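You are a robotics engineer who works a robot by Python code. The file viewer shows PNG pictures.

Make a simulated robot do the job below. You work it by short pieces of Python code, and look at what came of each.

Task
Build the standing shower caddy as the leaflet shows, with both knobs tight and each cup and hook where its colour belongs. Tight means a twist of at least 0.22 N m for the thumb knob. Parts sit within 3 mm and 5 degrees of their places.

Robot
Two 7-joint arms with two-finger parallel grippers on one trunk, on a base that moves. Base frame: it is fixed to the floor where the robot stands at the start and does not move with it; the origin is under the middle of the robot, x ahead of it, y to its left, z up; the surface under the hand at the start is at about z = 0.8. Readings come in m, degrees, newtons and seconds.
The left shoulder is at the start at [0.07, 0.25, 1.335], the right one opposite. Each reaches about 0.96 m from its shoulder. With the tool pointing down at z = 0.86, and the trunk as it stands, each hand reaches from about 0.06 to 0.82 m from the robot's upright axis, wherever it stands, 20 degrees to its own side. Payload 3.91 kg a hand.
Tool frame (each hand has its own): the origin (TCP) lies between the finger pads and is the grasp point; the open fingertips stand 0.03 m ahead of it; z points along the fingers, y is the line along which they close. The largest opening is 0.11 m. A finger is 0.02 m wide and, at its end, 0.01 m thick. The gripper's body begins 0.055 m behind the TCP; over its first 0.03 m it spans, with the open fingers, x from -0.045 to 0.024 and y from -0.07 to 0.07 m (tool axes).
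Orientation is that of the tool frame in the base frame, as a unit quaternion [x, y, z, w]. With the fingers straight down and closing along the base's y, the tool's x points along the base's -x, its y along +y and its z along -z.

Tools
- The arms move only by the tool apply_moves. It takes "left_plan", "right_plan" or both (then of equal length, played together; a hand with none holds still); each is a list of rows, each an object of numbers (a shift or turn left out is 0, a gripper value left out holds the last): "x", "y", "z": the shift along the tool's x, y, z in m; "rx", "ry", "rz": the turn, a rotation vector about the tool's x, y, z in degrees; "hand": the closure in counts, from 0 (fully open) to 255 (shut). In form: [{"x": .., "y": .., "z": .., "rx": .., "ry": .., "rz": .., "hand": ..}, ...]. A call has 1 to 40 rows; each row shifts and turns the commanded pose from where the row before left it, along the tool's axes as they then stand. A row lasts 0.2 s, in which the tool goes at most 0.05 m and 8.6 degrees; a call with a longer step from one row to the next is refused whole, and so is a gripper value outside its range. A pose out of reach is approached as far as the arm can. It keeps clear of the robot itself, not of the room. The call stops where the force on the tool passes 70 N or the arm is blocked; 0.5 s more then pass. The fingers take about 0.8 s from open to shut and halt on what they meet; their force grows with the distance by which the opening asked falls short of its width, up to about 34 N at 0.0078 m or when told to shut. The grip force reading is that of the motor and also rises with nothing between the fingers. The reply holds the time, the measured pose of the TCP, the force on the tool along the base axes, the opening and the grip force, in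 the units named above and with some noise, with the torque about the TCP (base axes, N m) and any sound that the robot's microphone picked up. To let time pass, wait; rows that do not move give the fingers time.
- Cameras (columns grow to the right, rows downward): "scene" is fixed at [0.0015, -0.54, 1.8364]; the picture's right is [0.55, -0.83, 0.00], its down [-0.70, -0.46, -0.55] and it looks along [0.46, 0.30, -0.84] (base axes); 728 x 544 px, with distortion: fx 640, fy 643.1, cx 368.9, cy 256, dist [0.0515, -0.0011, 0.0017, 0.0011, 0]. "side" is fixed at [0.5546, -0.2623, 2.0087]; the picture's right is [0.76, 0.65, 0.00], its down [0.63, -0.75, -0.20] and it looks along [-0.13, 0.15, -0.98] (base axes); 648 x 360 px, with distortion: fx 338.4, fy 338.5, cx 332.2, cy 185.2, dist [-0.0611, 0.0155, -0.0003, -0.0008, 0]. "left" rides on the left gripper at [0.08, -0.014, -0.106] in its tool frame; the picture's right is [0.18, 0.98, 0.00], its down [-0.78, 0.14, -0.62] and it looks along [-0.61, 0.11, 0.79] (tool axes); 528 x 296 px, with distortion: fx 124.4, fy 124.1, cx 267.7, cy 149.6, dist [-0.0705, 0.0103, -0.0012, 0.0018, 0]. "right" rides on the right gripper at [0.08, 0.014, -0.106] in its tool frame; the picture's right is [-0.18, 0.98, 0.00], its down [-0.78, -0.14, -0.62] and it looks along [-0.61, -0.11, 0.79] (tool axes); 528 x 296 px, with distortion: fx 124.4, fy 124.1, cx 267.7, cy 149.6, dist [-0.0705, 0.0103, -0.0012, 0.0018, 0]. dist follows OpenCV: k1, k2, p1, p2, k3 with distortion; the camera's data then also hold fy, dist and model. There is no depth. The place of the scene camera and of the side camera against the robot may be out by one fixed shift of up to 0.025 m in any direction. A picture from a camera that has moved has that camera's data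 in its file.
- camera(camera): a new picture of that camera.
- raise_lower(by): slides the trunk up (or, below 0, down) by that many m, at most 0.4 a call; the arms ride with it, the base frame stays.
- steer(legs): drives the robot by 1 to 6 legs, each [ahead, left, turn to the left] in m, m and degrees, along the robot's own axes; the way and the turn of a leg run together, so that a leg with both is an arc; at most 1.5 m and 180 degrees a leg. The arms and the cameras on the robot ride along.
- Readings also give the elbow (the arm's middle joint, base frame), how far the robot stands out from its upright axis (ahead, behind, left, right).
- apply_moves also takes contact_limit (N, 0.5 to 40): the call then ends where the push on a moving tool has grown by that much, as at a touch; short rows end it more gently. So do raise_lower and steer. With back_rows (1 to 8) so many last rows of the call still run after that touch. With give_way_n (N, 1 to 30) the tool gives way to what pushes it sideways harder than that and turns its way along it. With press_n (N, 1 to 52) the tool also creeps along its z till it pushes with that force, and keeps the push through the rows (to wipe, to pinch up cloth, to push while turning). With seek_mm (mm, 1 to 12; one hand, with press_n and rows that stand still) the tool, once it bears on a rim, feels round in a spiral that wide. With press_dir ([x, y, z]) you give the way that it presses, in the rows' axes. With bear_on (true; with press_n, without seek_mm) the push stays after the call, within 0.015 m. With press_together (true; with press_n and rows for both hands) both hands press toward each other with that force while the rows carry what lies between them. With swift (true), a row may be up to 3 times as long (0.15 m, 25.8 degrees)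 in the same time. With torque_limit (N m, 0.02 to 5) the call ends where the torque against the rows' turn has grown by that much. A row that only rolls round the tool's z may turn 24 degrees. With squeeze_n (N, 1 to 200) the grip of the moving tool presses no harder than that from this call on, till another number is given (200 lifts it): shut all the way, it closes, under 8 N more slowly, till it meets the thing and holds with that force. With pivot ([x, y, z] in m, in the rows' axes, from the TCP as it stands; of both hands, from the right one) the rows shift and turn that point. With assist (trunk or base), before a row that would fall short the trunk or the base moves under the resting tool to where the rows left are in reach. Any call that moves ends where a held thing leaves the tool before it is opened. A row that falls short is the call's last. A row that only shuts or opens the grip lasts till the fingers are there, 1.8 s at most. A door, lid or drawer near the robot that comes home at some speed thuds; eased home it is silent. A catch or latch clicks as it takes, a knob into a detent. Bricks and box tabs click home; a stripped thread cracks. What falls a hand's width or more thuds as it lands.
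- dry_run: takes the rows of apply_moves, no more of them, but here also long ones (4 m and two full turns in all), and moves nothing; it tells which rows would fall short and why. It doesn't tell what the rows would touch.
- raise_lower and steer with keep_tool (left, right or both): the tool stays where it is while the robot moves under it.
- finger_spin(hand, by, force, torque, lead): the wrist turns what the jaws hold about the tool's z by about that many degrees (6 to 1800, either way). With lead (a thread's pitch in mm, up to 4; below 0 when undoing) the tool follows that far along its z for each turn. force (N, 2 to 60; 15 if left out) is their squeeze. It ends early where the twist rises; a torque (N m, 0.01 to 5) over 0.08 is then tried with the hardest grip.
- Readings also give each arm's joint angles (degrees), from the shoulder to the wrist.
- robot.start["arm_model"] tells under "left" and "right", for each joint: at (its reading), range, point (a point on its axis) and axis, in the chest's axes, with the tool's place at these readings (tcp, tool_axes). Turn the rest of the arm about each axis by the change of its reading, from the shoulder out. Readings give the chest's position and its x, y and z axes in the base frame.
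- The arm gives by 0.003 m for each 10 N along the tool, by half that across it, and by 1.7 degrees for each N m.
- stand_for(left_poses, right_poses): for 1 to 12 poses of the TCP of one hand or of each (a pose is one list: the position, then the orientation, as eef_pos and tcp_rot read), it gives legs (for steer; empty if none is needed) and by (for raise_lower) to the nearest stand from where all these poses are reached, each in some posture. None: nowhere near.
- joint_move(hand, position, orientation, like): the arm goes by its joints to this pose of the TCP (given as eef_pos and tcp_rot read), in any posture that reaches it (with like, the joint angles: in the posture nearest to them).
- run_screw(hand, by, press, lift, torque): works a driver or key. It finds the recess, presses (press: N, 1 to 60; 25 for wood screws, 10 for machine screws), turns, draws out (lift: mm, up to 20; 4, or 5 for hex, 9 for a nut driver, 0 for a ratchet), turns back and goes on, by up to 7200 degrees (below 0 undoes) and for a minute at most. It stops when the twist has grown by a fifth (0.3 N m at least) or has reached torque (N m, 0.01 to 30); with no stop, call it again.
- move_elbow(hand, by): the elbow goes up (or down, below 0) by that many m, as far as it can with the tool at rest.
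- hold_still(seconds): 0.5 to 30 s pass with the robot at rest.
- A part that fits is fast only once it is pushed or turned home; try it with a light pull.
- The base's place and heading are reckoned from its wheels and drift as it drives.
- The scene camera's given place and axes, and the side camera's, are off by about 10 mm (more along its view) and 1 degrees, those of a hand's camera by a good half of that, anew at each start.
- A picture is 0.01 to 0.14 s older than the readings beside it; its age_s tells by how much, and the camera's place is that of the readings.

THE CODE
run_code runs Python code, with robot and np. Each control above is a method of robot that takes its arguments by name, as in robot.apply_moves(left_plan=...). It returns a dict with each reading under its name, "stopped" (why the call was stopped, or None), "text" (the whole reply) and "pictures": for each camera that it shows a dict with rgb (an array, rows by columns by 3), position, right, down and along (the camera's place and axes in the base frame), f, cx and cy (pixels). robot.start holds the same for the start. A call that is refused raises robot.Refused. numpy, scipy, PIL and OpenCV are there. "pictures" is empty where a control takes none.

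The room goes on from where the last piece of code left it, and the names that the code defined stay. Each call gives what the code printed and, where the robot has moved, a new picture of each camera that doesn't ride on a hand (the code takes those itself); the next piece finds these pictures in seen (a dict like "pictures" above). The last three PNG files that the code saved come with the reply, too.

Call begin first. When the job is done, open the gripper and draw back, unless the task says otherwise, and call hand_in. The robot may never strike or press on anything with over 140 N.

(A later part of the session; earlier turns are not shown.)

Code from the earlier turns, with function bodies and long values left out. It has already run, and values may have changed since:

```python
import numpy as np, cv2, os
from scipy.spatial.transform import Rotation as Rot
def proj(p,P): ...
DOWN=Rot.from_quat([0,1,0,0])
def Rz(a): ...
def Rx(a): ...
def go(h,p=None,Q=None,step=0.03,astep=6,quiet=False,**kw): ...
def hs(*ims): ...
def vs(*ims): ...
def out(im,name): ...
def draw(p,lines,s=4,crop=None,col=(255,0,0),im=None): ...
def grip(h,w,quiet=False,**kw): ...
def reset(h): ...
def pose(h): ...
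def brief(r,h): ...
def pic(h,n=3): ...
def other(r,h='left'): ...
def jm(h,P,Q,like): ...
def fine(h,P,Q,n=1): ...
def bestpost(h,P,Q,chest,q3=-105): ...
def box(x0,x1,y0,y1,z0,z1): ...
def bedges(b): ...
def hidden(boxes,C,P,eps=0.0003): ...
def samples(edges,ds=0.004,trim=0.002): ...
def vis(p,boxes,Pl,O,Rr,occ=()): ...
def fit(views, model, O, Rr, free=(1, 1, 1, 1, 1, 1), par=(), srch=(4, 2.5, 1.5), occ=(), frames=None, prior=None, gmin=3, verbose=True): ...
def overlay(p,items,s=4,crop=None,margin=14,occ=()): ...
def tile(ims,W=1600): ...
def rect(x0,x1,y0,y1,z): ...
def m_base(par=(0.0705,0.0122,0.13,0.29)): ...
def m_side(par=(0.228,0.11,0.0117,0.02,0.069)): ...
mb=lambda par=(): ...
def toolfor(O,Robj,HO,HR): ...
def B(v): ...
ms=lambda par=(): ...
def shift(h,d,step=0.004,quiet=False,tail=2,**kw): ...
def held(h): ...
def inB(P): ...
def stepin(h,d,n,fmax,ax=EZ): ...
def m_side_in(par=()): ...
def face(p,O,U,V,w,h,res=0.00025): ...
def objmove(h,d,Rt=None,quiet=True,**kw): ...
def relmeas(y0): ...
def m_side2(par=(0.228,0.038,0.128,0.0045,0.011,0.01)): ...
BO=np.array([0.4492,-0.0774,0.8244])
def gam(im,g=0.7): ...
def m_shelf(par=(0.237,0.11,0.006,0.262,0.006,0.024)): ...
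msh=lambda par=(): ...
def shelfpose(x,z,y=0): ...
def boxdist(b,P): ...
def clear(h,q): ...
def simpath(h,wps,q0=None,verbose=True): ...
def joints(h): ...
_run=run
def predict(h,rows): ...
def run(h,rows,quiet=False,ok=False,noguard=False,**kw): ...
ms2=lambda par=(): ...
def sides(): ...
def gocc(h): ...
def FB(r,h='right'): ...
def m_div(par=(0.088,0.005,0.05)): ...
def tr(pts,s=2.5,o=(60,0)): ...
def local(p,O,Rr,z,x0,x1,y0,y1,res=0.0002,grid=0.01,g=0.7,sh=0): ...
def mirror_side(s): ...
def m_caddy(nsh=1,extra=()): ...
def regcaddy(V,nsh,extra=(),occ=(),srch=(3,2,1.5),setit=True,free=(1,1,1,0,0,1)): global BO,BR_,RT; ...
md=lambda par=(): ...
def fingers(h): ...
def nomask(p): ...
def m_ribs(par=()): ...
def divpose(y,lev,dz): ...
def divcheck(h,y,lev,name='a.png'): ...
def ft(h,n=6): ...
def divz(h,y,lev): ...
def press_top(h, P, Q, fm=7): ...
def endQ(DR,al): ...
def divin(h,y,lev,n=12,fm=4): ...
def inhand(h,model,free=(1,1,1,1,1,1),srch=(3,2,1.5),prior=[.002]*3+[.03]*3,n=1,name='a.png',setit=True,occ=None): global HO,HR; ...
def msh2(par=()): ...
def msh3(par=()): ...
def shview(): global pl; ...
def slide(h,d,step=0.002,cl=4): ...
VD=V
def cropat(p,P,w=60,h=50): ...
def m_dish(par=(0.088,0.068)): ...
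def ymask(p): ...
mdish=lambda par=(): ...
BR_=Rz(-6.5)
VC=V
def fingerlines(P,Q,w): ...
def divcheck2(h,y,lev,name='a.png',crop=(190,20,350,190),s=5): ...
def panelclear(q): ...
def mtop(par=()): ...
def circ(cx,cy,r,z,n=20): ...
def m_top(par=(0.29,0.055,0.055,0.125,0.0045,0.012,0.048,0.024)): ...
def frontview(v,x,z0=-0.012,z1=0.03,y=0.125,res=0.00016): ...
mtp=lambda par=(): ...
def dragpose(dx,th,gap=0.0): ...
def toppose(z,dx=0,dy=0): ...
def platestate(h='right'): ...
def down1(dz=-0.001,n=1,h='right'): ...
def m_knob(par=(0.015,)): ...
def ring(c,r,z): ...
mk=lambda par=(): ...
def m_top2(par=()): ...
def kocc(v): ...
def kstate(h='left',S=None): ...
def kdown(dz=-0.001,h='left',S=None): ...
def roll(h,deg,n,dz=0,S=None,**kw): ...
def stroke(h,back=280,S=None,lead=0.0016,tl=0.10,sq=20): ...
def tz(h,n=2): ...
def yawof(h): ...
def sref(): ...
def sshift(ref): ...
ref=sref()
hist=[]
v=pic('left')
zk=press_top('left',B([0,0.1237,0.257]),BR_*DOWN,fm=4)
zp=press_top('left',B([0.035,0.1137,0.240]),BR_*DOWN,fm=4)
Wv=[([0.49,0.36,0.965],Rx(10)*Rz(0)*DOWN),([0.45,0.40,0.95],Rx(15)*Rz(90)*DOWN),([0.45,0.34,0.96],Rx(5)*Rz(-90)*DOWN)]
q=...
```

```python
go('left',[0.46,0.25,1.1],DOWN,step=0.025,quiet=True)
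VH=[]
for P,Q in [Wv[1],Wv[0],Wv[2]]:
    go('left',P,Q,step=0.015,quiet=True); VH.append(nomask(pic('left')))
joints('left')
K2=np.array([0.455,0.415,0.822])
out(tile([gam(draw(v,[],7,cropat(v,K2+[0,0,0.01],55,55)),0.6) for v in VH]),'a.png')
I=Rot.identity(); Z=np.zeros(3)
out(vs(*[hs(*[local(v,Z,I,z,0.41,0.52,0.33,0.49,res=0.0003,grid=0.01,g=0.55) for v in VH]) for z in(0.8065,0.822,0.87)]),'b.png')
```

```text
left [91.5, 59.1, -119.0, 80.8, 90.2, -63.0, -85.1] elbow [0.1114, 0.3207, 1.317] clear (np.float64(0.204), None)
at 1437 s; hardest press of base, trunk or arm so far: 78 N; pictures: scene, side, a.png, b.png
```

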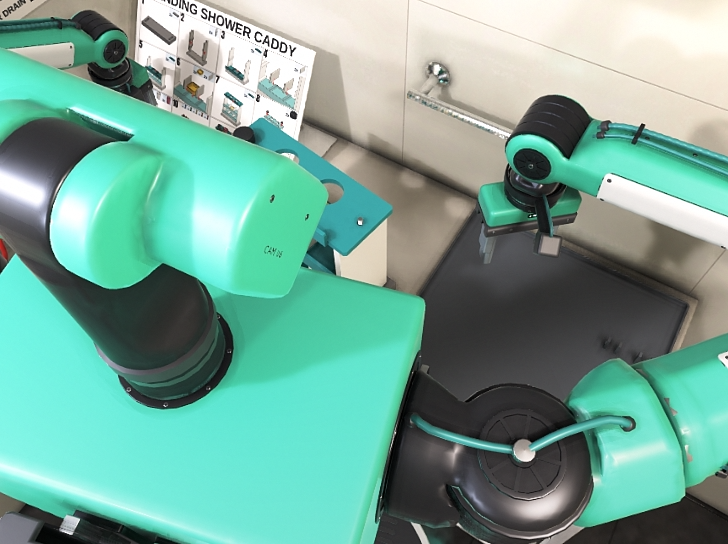

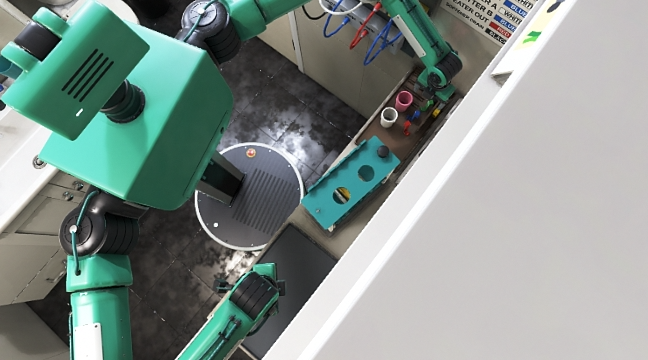

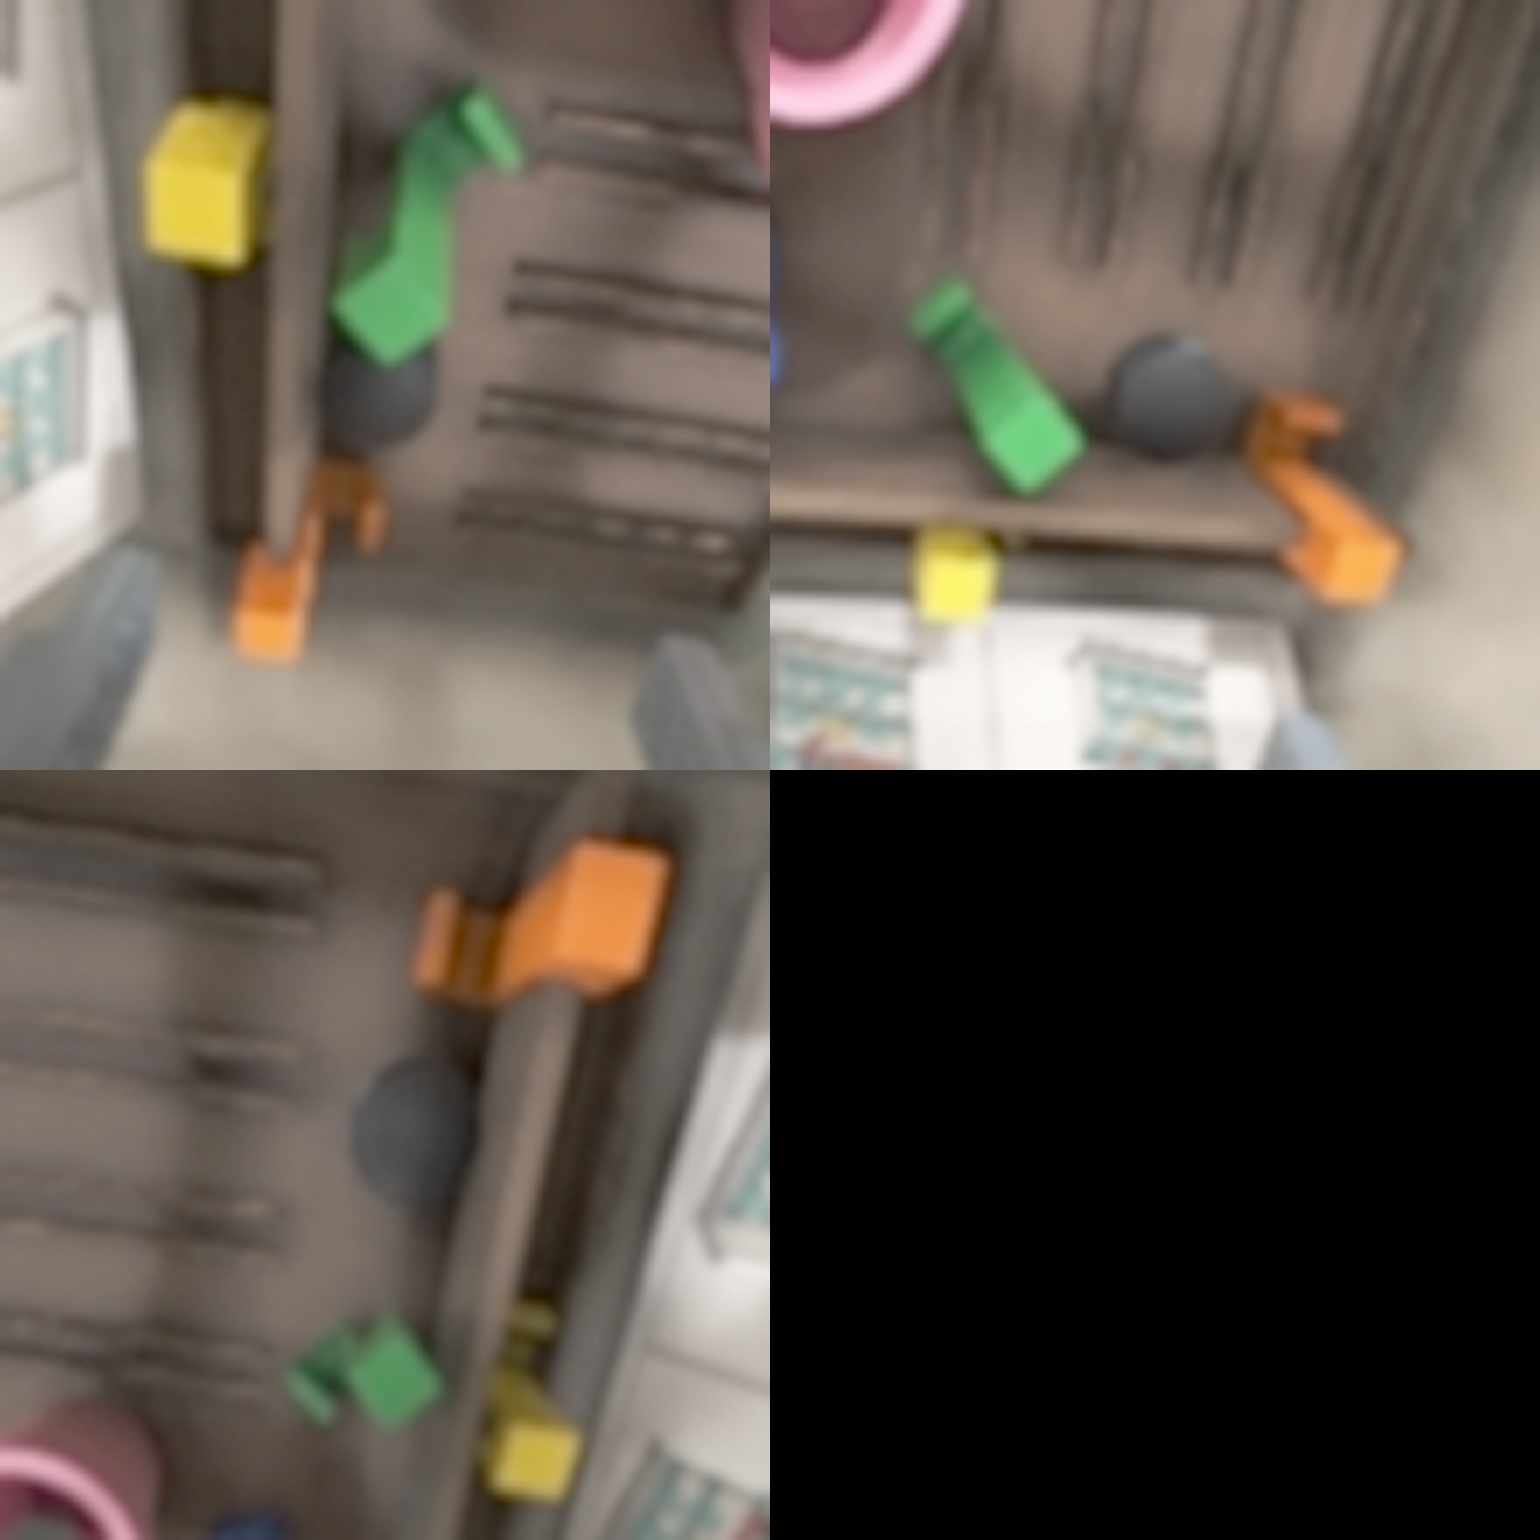

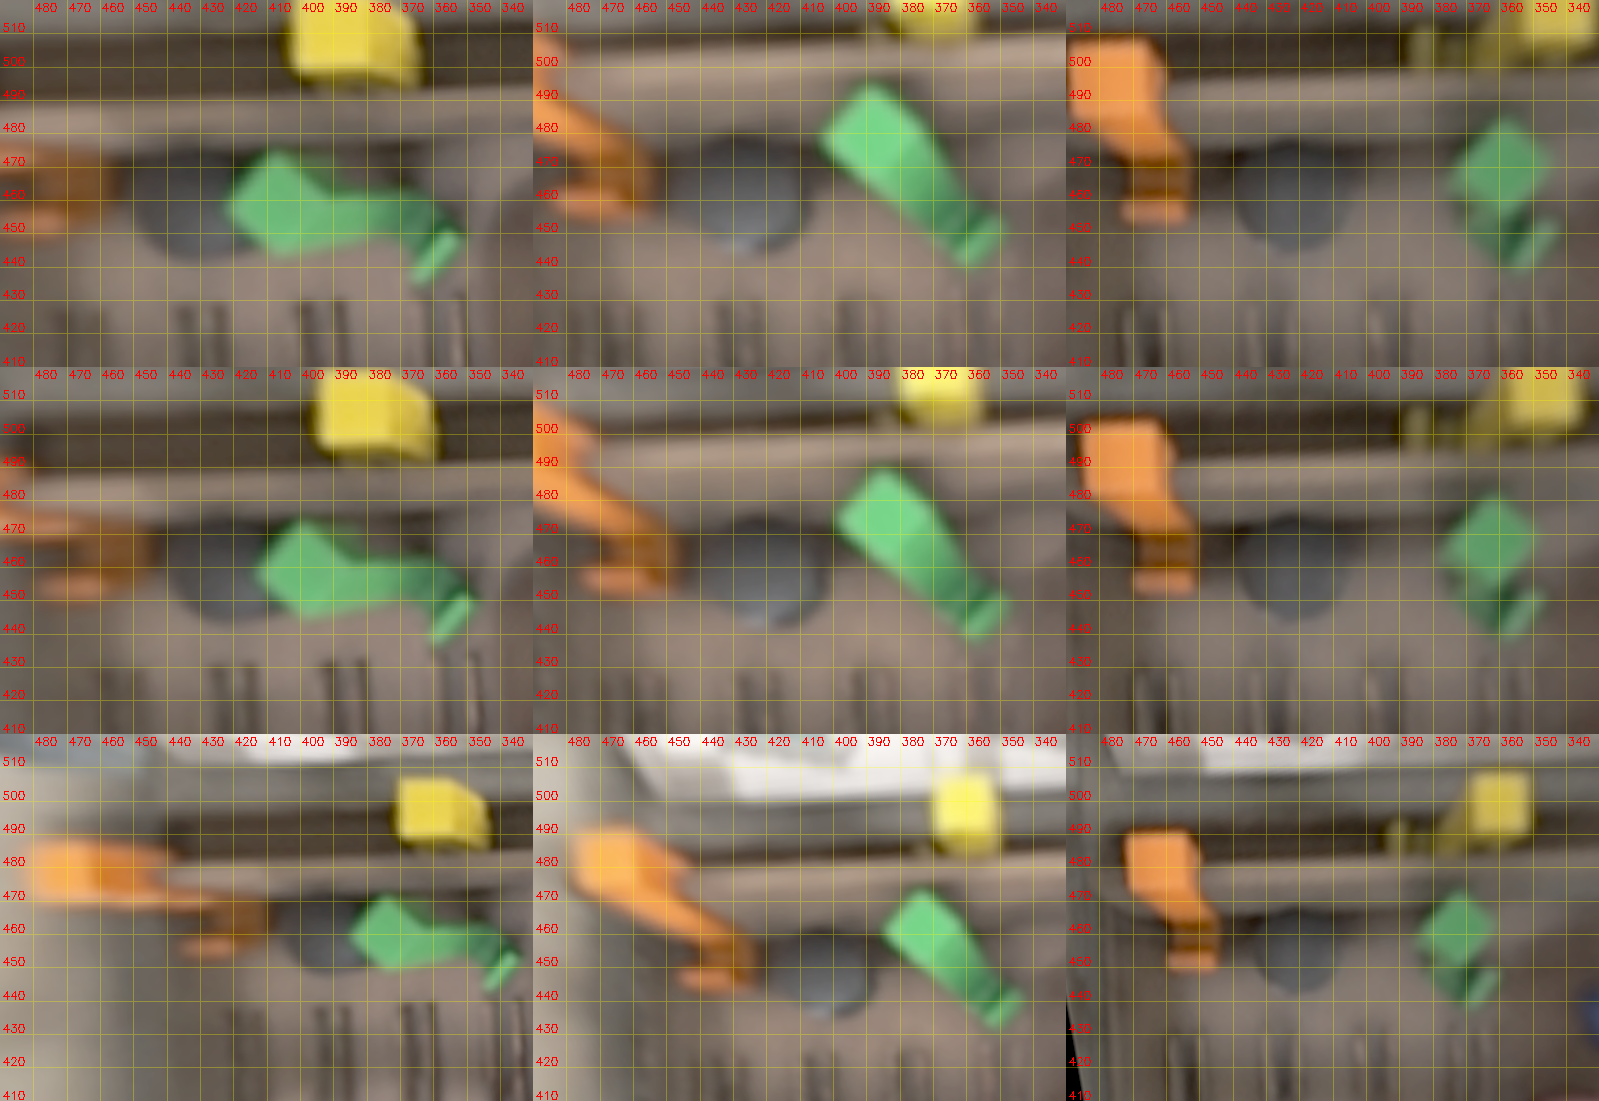

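```python
def m_hook(par=(0.017,0.017,0.004,0.064,0.014,0.024,0.018,0.018)):
    w,a,t,H,hb,hp,j,hj=par; x0=-a/2; x1=a/2
    prof=[(x0,0),(x1,0),(x1,-hp),(x1-t,-hp),(x1-t,-hb),(x0+t,-hb),(x0+t,-H),(x0-j,-H),(x0-j,-H+hj),(x0-j+t,-H+hj),(x0-j+t,-H+t),(x0,-H+t)]
    bx=[box(x0,x1,-w/2,w/2,-hb,0),box(x0,x0+t,-w/2,w/2,-H,0),box(x1-t,x1,-w/2,w/2,-hp,0),box(x0-j,x0+t,-w/2,w/2,-H,-H+t),box(x0-j,x0-j+t,-w/2,w/2,-H,-H+hj)]
    E=[]
    for i,(x,z) in enumerate(prof):
        x2,z2=prof[(i+1)%len(prof)]
        for s in(1,-1): E.append((np.array([x,s*w/2,z]),np.array([x2,s*w/2,z2])))
        if i not in(4,5,10,11): E.append((np.array([x,-w/2,z]),np.array([x,w/2,z])))
    return bx,E
hpar=np.array([0.017,0.017,0.004,0.064,0.014,0.024,0.018,0.018])
HK={'red':(np.array([0.448,0.254,0.8705]),Rz(162)),'blue':(np.array([0.450,0.308,0.8705]),Rz(15)),'green':(np.array([0.4615,0.378,0.8705]),Rz(42)),'yellow':(np.array([0.498,0.365,0.8705]),Rz(-90)),'orange':(np.array([0.4815,0.467,0.88]),Rz(0))}
VA=VD+VC+VH
def showhook(n,views,par=None,s=8,occ=()):
    O,R_=HK[n]; ims=[]
    for v in views:
        c=proj(v,O-[0,0,0.03])
        if not(np.isfinite(c).all() and 10<c[1]<170 and 20<c[0]<500): continue
        cr=cropat(v,O-[0,0,0.03],24,26); ims.append(gam(overlay(v,[(m_hook(hpar if par is None else par),O,R_)],s,cr,occ=occ),0.7))
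    return tile(ims)
out(showhook('red',VA),'a.png'); out(showhook('green',VA),'b.png')
```

```text
at 1437 s; hardest press of base, trunk or arm so far: 78 N; pictures: a.png, b.png
```

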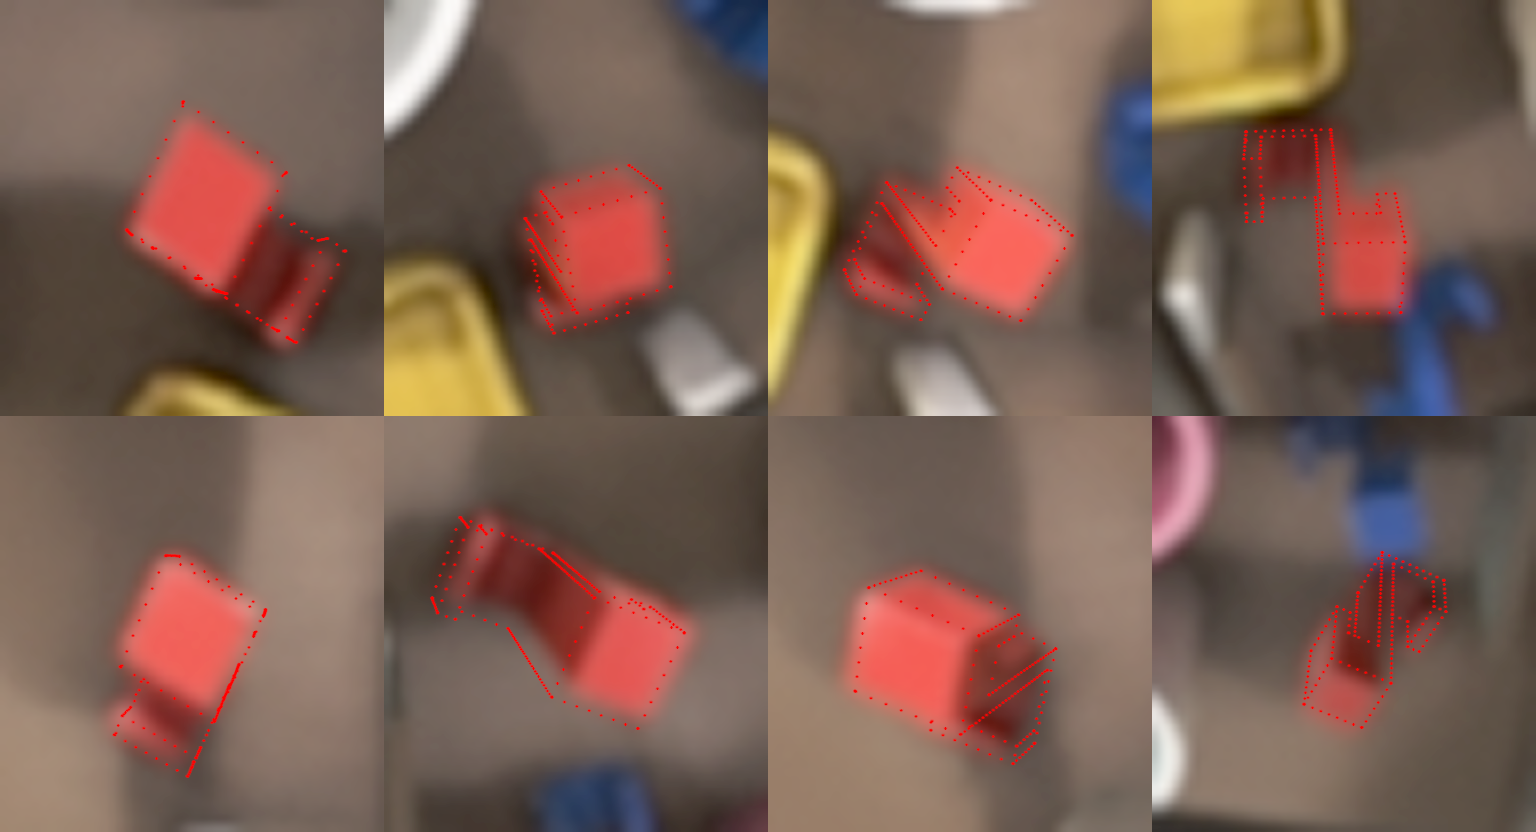

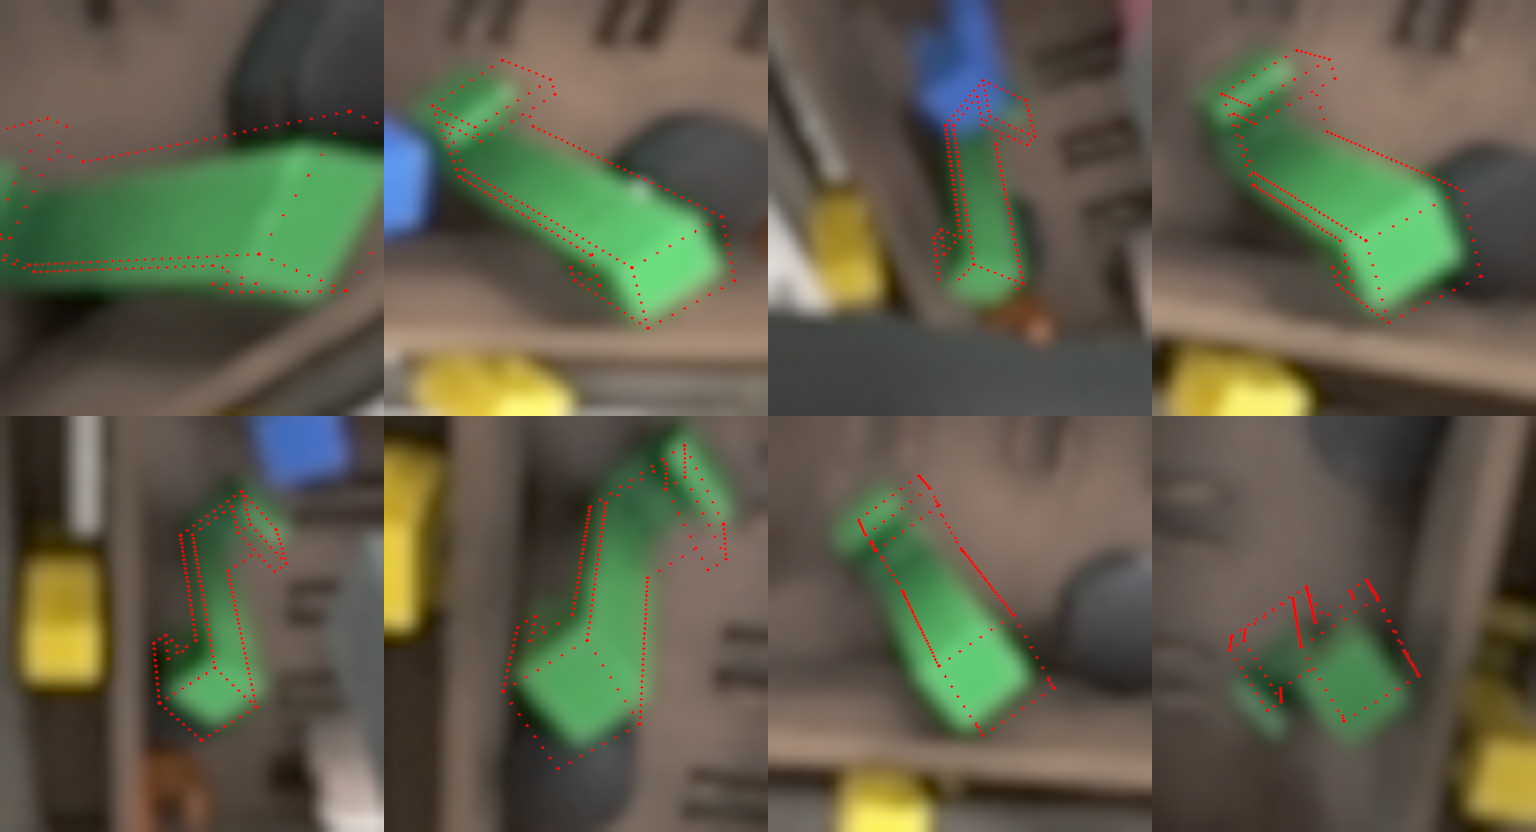

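```python
HK['green']=(np.array([0.4605,0.375,0.872]),Rz(45))
res={}
for n in('red','green','blue'):
    O,R_=HK[n]
    vv=[v for v in VA if np.isfinite(proj(v,O)).all()]
    O,R_,_=fit(vv,lambda par=():m_hook(hpar),O,R_,free=(1,1,1,0,0,1),srch=(3,2,1.5),verbose=False)
    O,R_,pp=fit(vv,m_hook,O,R_,free=(1,1,1,0,0,1),par=hpar,srch=(1.5,1.2,1.0),prior=[.003]*3+[.1]*3+[.002]*8)
    HK[n]=(O,R_); res[n]=pp; print(n,R_.as_euler('xyz',degrees=True)[2])
out(showhook('red',VA,res['red']),'a.png'); out(showhook('green',VA,res['green']),'b.png'); out(showhook('blue',VA,res['blue']),'c.png')
```

```text
fit n 434 rms 0.21 O [0.4471 0.2533 0.8723] dO [0.3 0.  0.7] dR [ 0.    0.   -0.27] par [0.0165 0.0156 0.005  0.0655 0.0173 0.0255 0.0185 0.0182] sd [0.1 0.1 0.3 0.  0.  5.1 0.1 0.1 0.2 0.7 1.1 0.8 0.2 0.8]
red 158.9737216608306
fit n 554 rms 0.21 O [0.4607 0.3725 0.8722] dO [-0.1 -0.2  1.1] dR [0.   0.   0.17] par [0.0161 0.0156 0.0041 0.0651 0.0145 0.0241 0.0185 0.017 ] sd [0.1 0.1 0.2 0.  0.  5.1 0.1 0.2 0.2 0.6 1.6 0.8 0.2 0.6]
green 50.24666252835173
fit n 514 rms 0.22 O [0.4496 0.3058 0.8728] dO [-0.3 -0.2  1.2] dR [0.   0.   0.04] par [0.0161 0.0154 0.0043 0.0655 0.0164 0.0253 0.0183 0.0173] sd [0.1 0.1 0.2 0.  0.  5.  0.1 0.1 0.1 0.5 1.  0.8 0.1 0.6]
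blue 20.28081430821725
at 1437 s; hardest press of base, trunk or arm so far: 78 N; pictures: a.png, b.png, c.png
```

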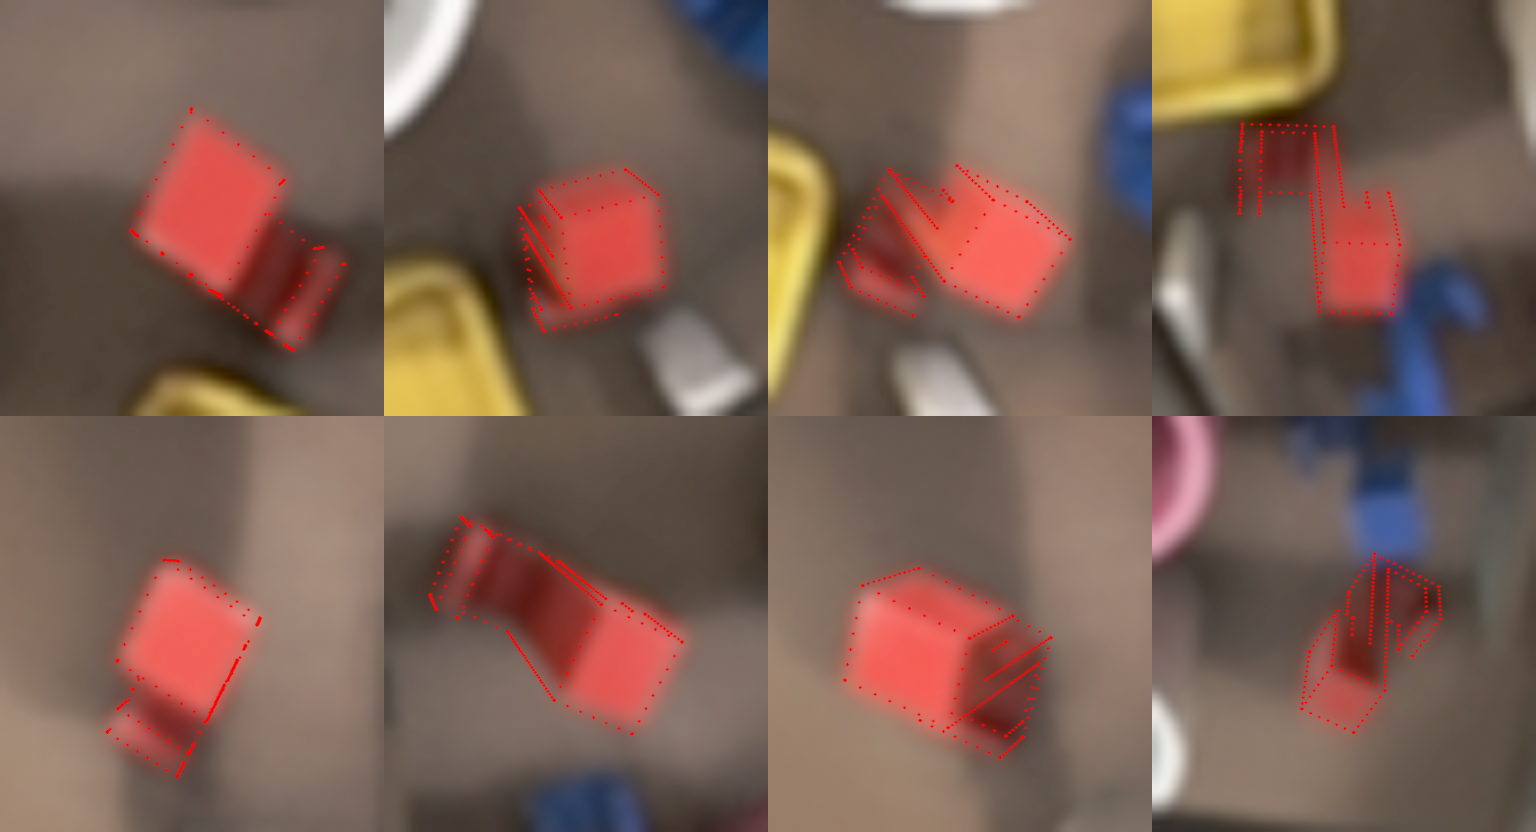

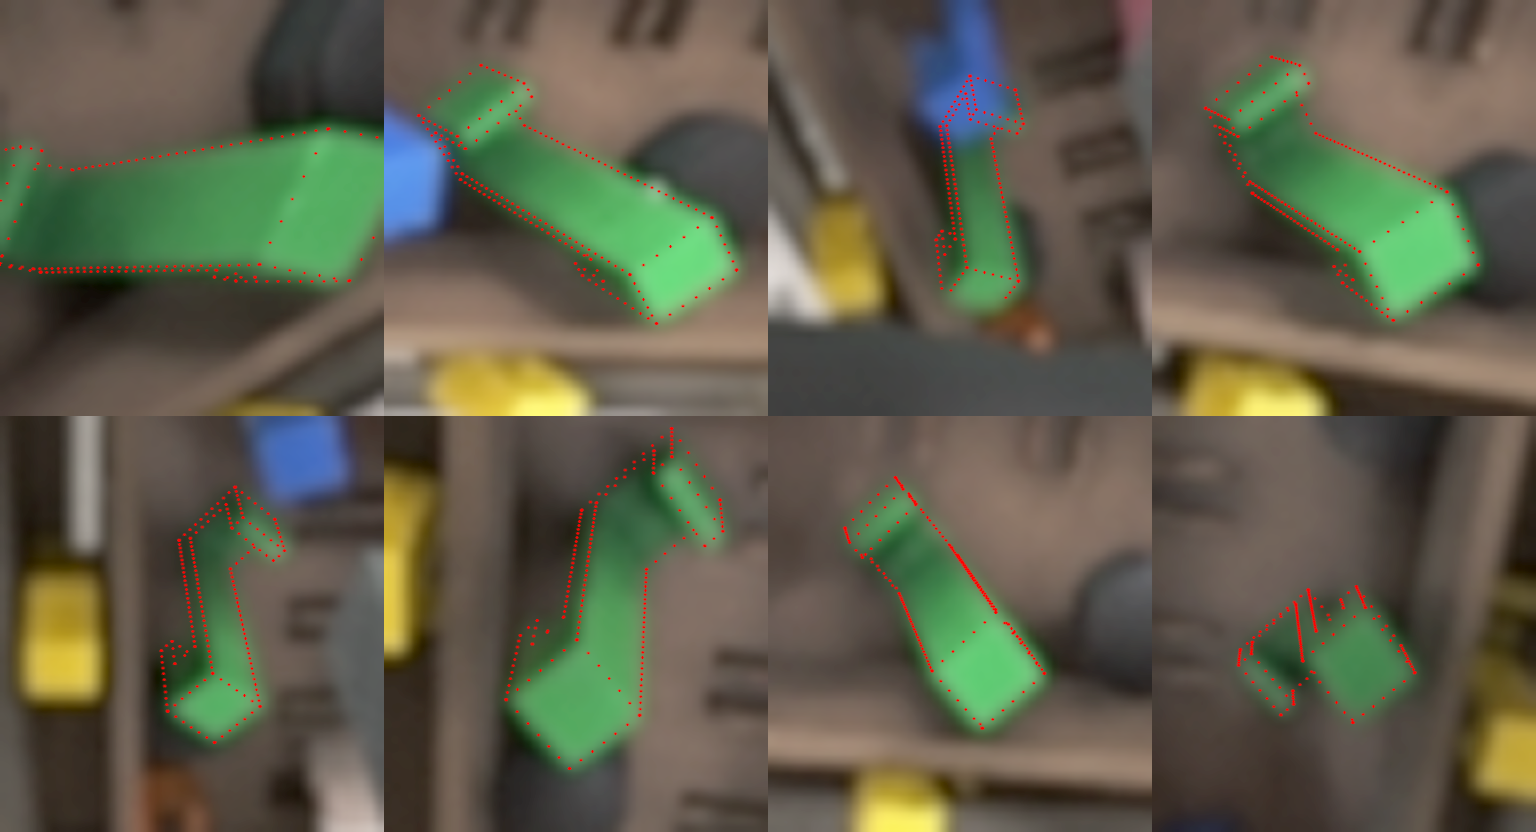

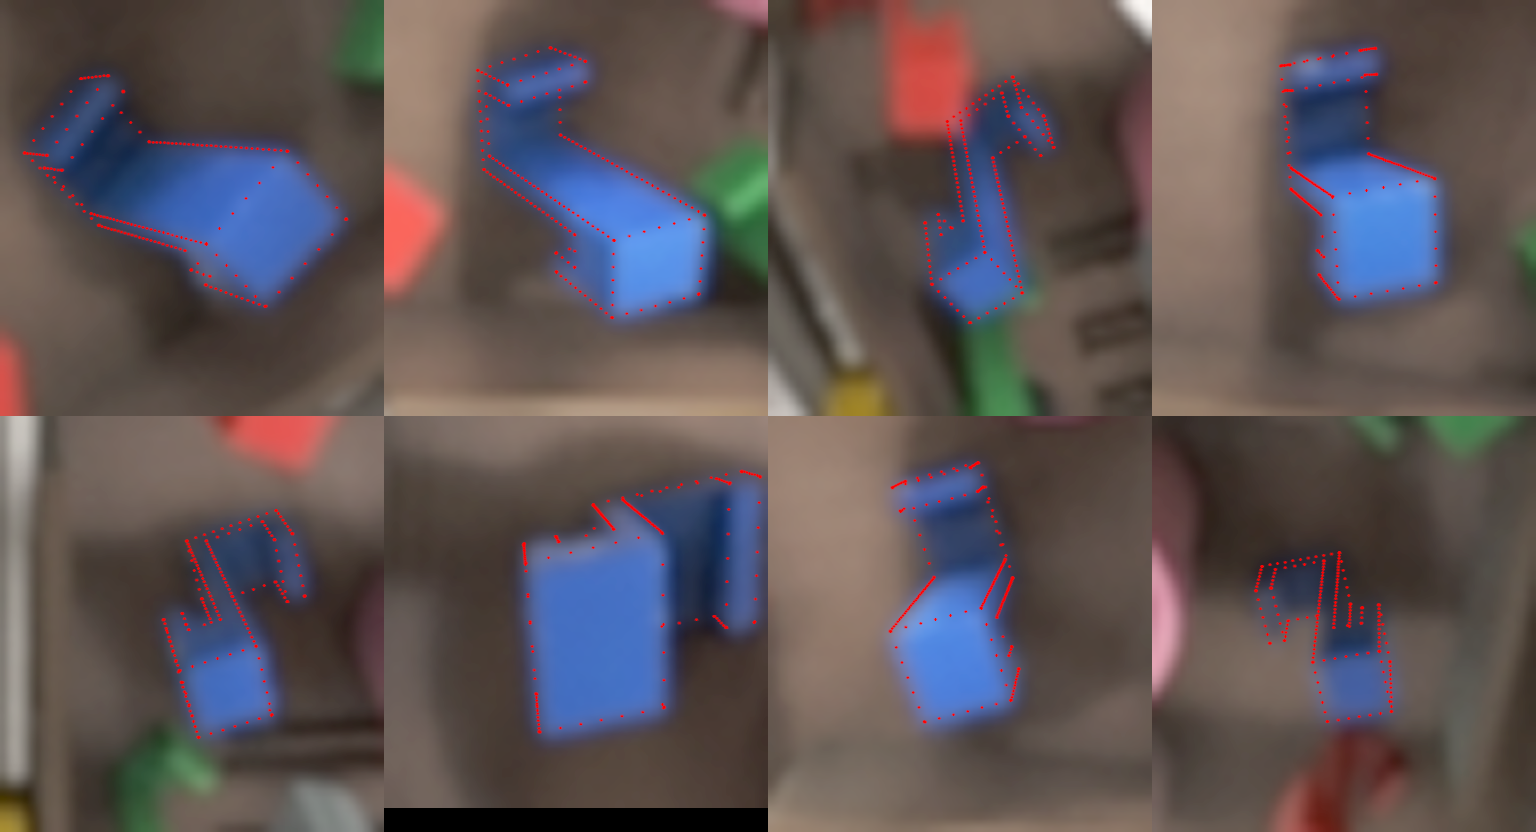

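```python
hpar=np.array([0.0161,0.0155,0.0042,0.0658,0.0165,0.0255,0.0184,0.0175]); mh=lambda par=():m_hook(hpar)
def m_wall(par=(0.006,0.2)):
    t,L=par; b=box(-t/2,t/2,0,L,-0.055,0); return [b],[(np.array([s*t/2,0.003,0]),np.array([s*t/2,0.17,0])) for s in(1,-1)]+[(np.array([-t/2,0,0]),np.array([t/2,0,0])),(np.array([-t/2,0,0]),np.array([-t/2,0,-0.05]))]
def hocc(names=None): return [(mh()[0],*HK[n]) for n in (names or HK)]
WO,WR,wpar=fit(VH+VC,m_wall,[0.486,0.268,0.86],Rz(2.0),free=(1,1,1,0,0,1),par=(0.006,0.2),srch=(3,2,1.5),occ=hocc(),prior=[.005]*3+[.05]*3+[.002,.001])
print(WR.as_euler('xyz',degrees=True)[2])
wocc=[([box(-0.003,0.003,0,0.22,-0.055,0)],WO,WR)]
for n in('orange','yellow'):
    O,R_=HK[n]; vv=[v for v in VH+VC if np.isfinite(proj(v,O)).all()]
    O,R_,_=fit(vv,mh,O,R_,free=(1,1,1,0,0,1),srch=(3,2,1.5,1.2),occ=wocc); HK[n]=(O,R_); print(n,R_.as_euler('xyz',degrees=True)[2])
out(vs(showhook('orange',VH+VC,occ=wocc),showhook('yellow',VH+VC,occ=wocc)),'a.png')
out(tile([gam(overlay(v,[(m_wall(wpar),WO,WR)],5,occ=hocc()),0.6) for v in VH+VC]),'b.png')
```

```text
fit n 414 rms 0.24 O [0.4857 0.2676 0.8644] dO [-0.3 -0.4  4.4] dR [0.   0.   0.47] par [0.0065 0.2   ] sd [0.1 0.2 0.3 0.  0.  0.8 0.1 1. ]
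2.465485055504508
fit n 220 rms 0.29 O [0.4784 0.4606 0.8813] dO [-3.1 -6.4  1.3] dR [0.   0.   4.12] par [] sd [0.1 0.3 0.4 0.  0.  8.8]
orange 4.1180624525380045
fit n 167 rms 0.24 O [0.4975 0.3606 0.8727] dO [-0.5 -4.4  2.2] dR [ 0.    0.   -1.65] par [] sd [ 0.1  0.1  0.3  0.   0.  10.6]
yellow -91.64721572183471
at 1437 s; hardest press of base, trunk or arm so far: 78 N; pictures: a.png, b.png
```

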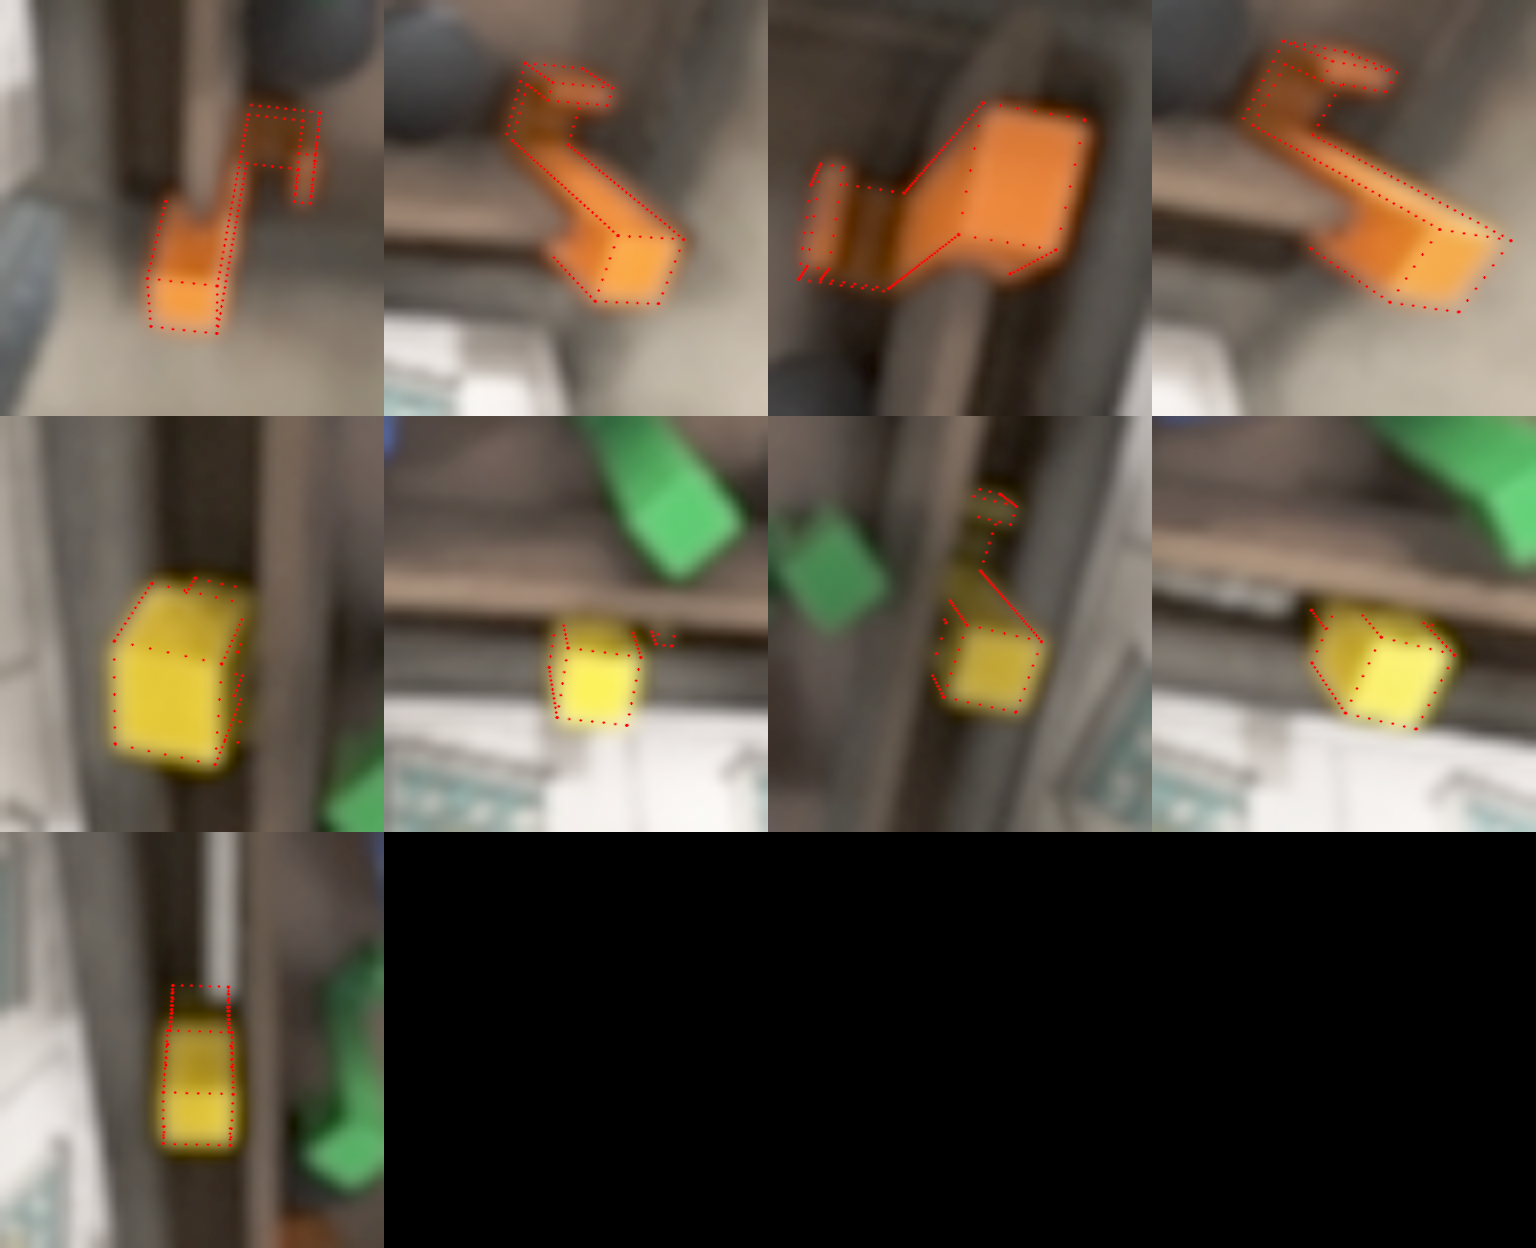

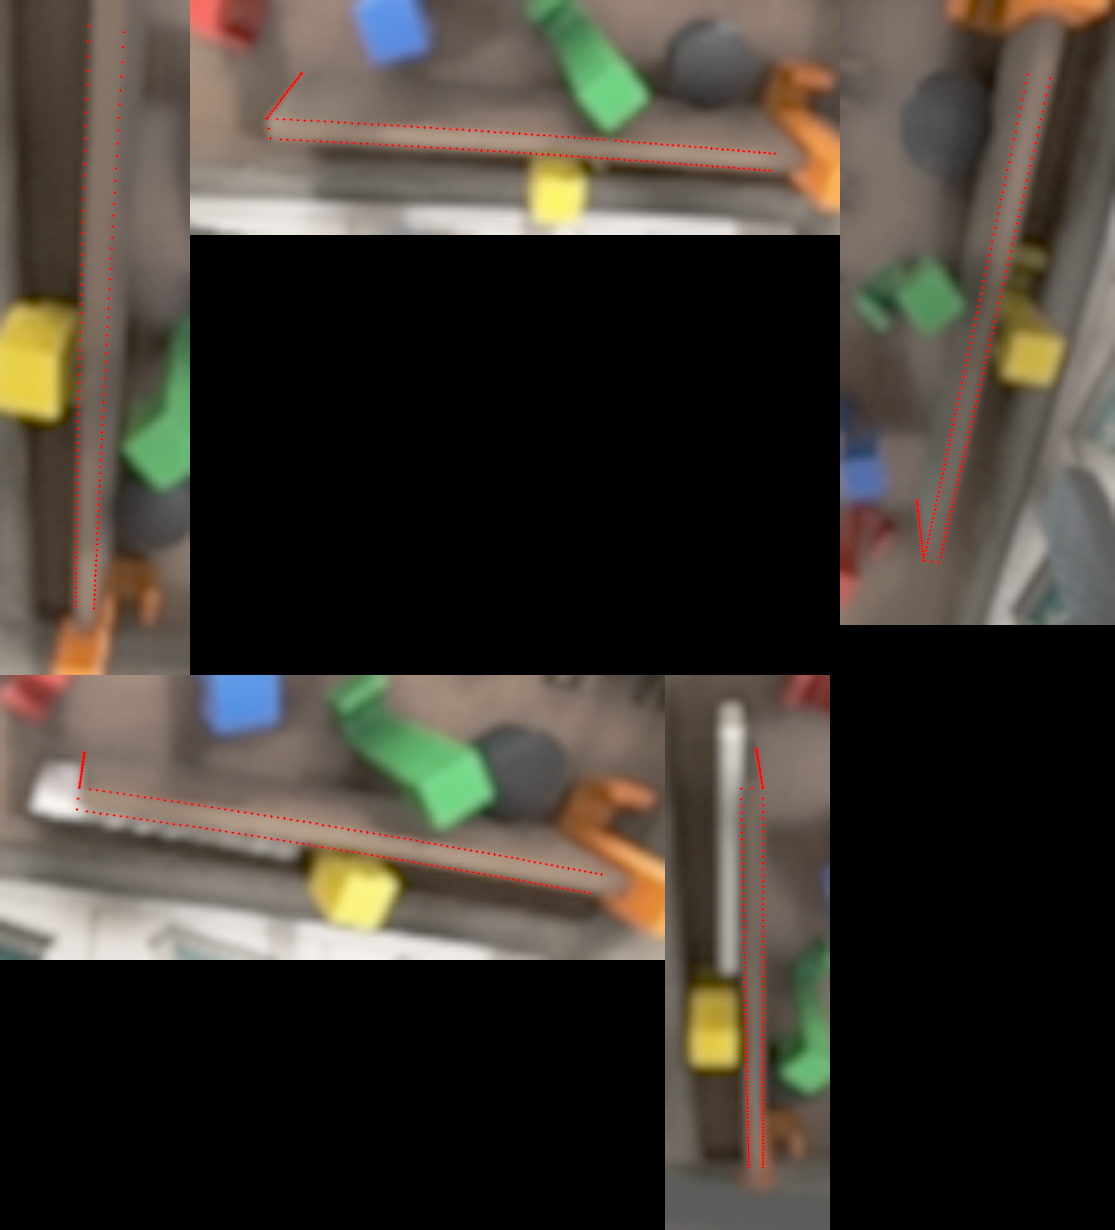

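```python
def hookgrasp(n,depth=0.011,s=0.0,side=1,tilt=0):
    O,R_=HK[n]; Q=R_*Rx(-tilt*side)*Rz(-90*side)*DOWN
    tip=O+R_.apply([0,s,-depth]); return tip-Q.apply([0,0,0.03]),Q
def hookfit(n,h='left',free=(1,1,0,0,0,1),name='a.png',occ=(),P=None,Q=None,w=0.02):
    v=nomask(pic(h)); O,R_=HK[n]
    O1,R1,_=fit([v],mh,O,R_,free=free,srch=(2,1.5,1.2),occ=fingers(h)+list(occ),prior=[.002]*3+[.03]*3)
    cr=cropat(v,O-[0,0,0.01],45,42); im=gam(draw(v,[],9,cr),0.7)
    out(hs(draw(v,fingerlines(P,Q,w) if P is not None else [],9,cr,(255,255,0),im.copy()),gam(overlay(v,[(mh(),O1,R1)],9,cr,occ=fingers(h)+list(occ)),0.7)),name)
    return O1,R1,v
Pg,Qg=hookgrasp('green',0.011,0.005)
q=simpath('left',[(Pg+[0,0,0.05],Qg),(Pg,Qg)]); print(panelclear(q))
grip('left',0.0205,quiet=True,squeeze_n=12)
go('left',Pg+[0,0,0.06],Qg,step=0.012,quiet=True)
go('left',Pg+[0,0,0.022],Qg,step=0.006,quiet=True,contact_limit=3); print(fine('left',Pg+[0,0,0.022],Qg))
O1,R1,v=hookfit('green',P=Pg,Q=Qg,w=0.0205,occ=wocc)
```

```text
[  87.   56. -117.   68.  100.  -62.  -48.] elbow [0.13 0.31 1.3 ] wrist [0.46 0.38 1.13] m 28 e 0.0 clear 0.209 None
[  82.   53. -117.   63.  102.  -58.  -49.] elbow [0.15 0.3  1.27] wrist [0.46 0.38 1.08] m 30 e 0.0 clear 0.226 None
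(np.float64(0.015), np.float64(0.059))
(array([-0.1,  0. ,  0.2]), array([-0.08, -0.46, -0.38]))
fit n 60 rms 0.2 O [0.4607 0.373  0.8722] dO [-0.   0.5  0. ] dR [ 0.    0.   -1.51] par [] sd [ 0.2  0.2  0.   0.   0.  13.4]
at 1446 s; hardest press of base, trunk or arm so far: 78 N; pictures: scene, side, a.png
```

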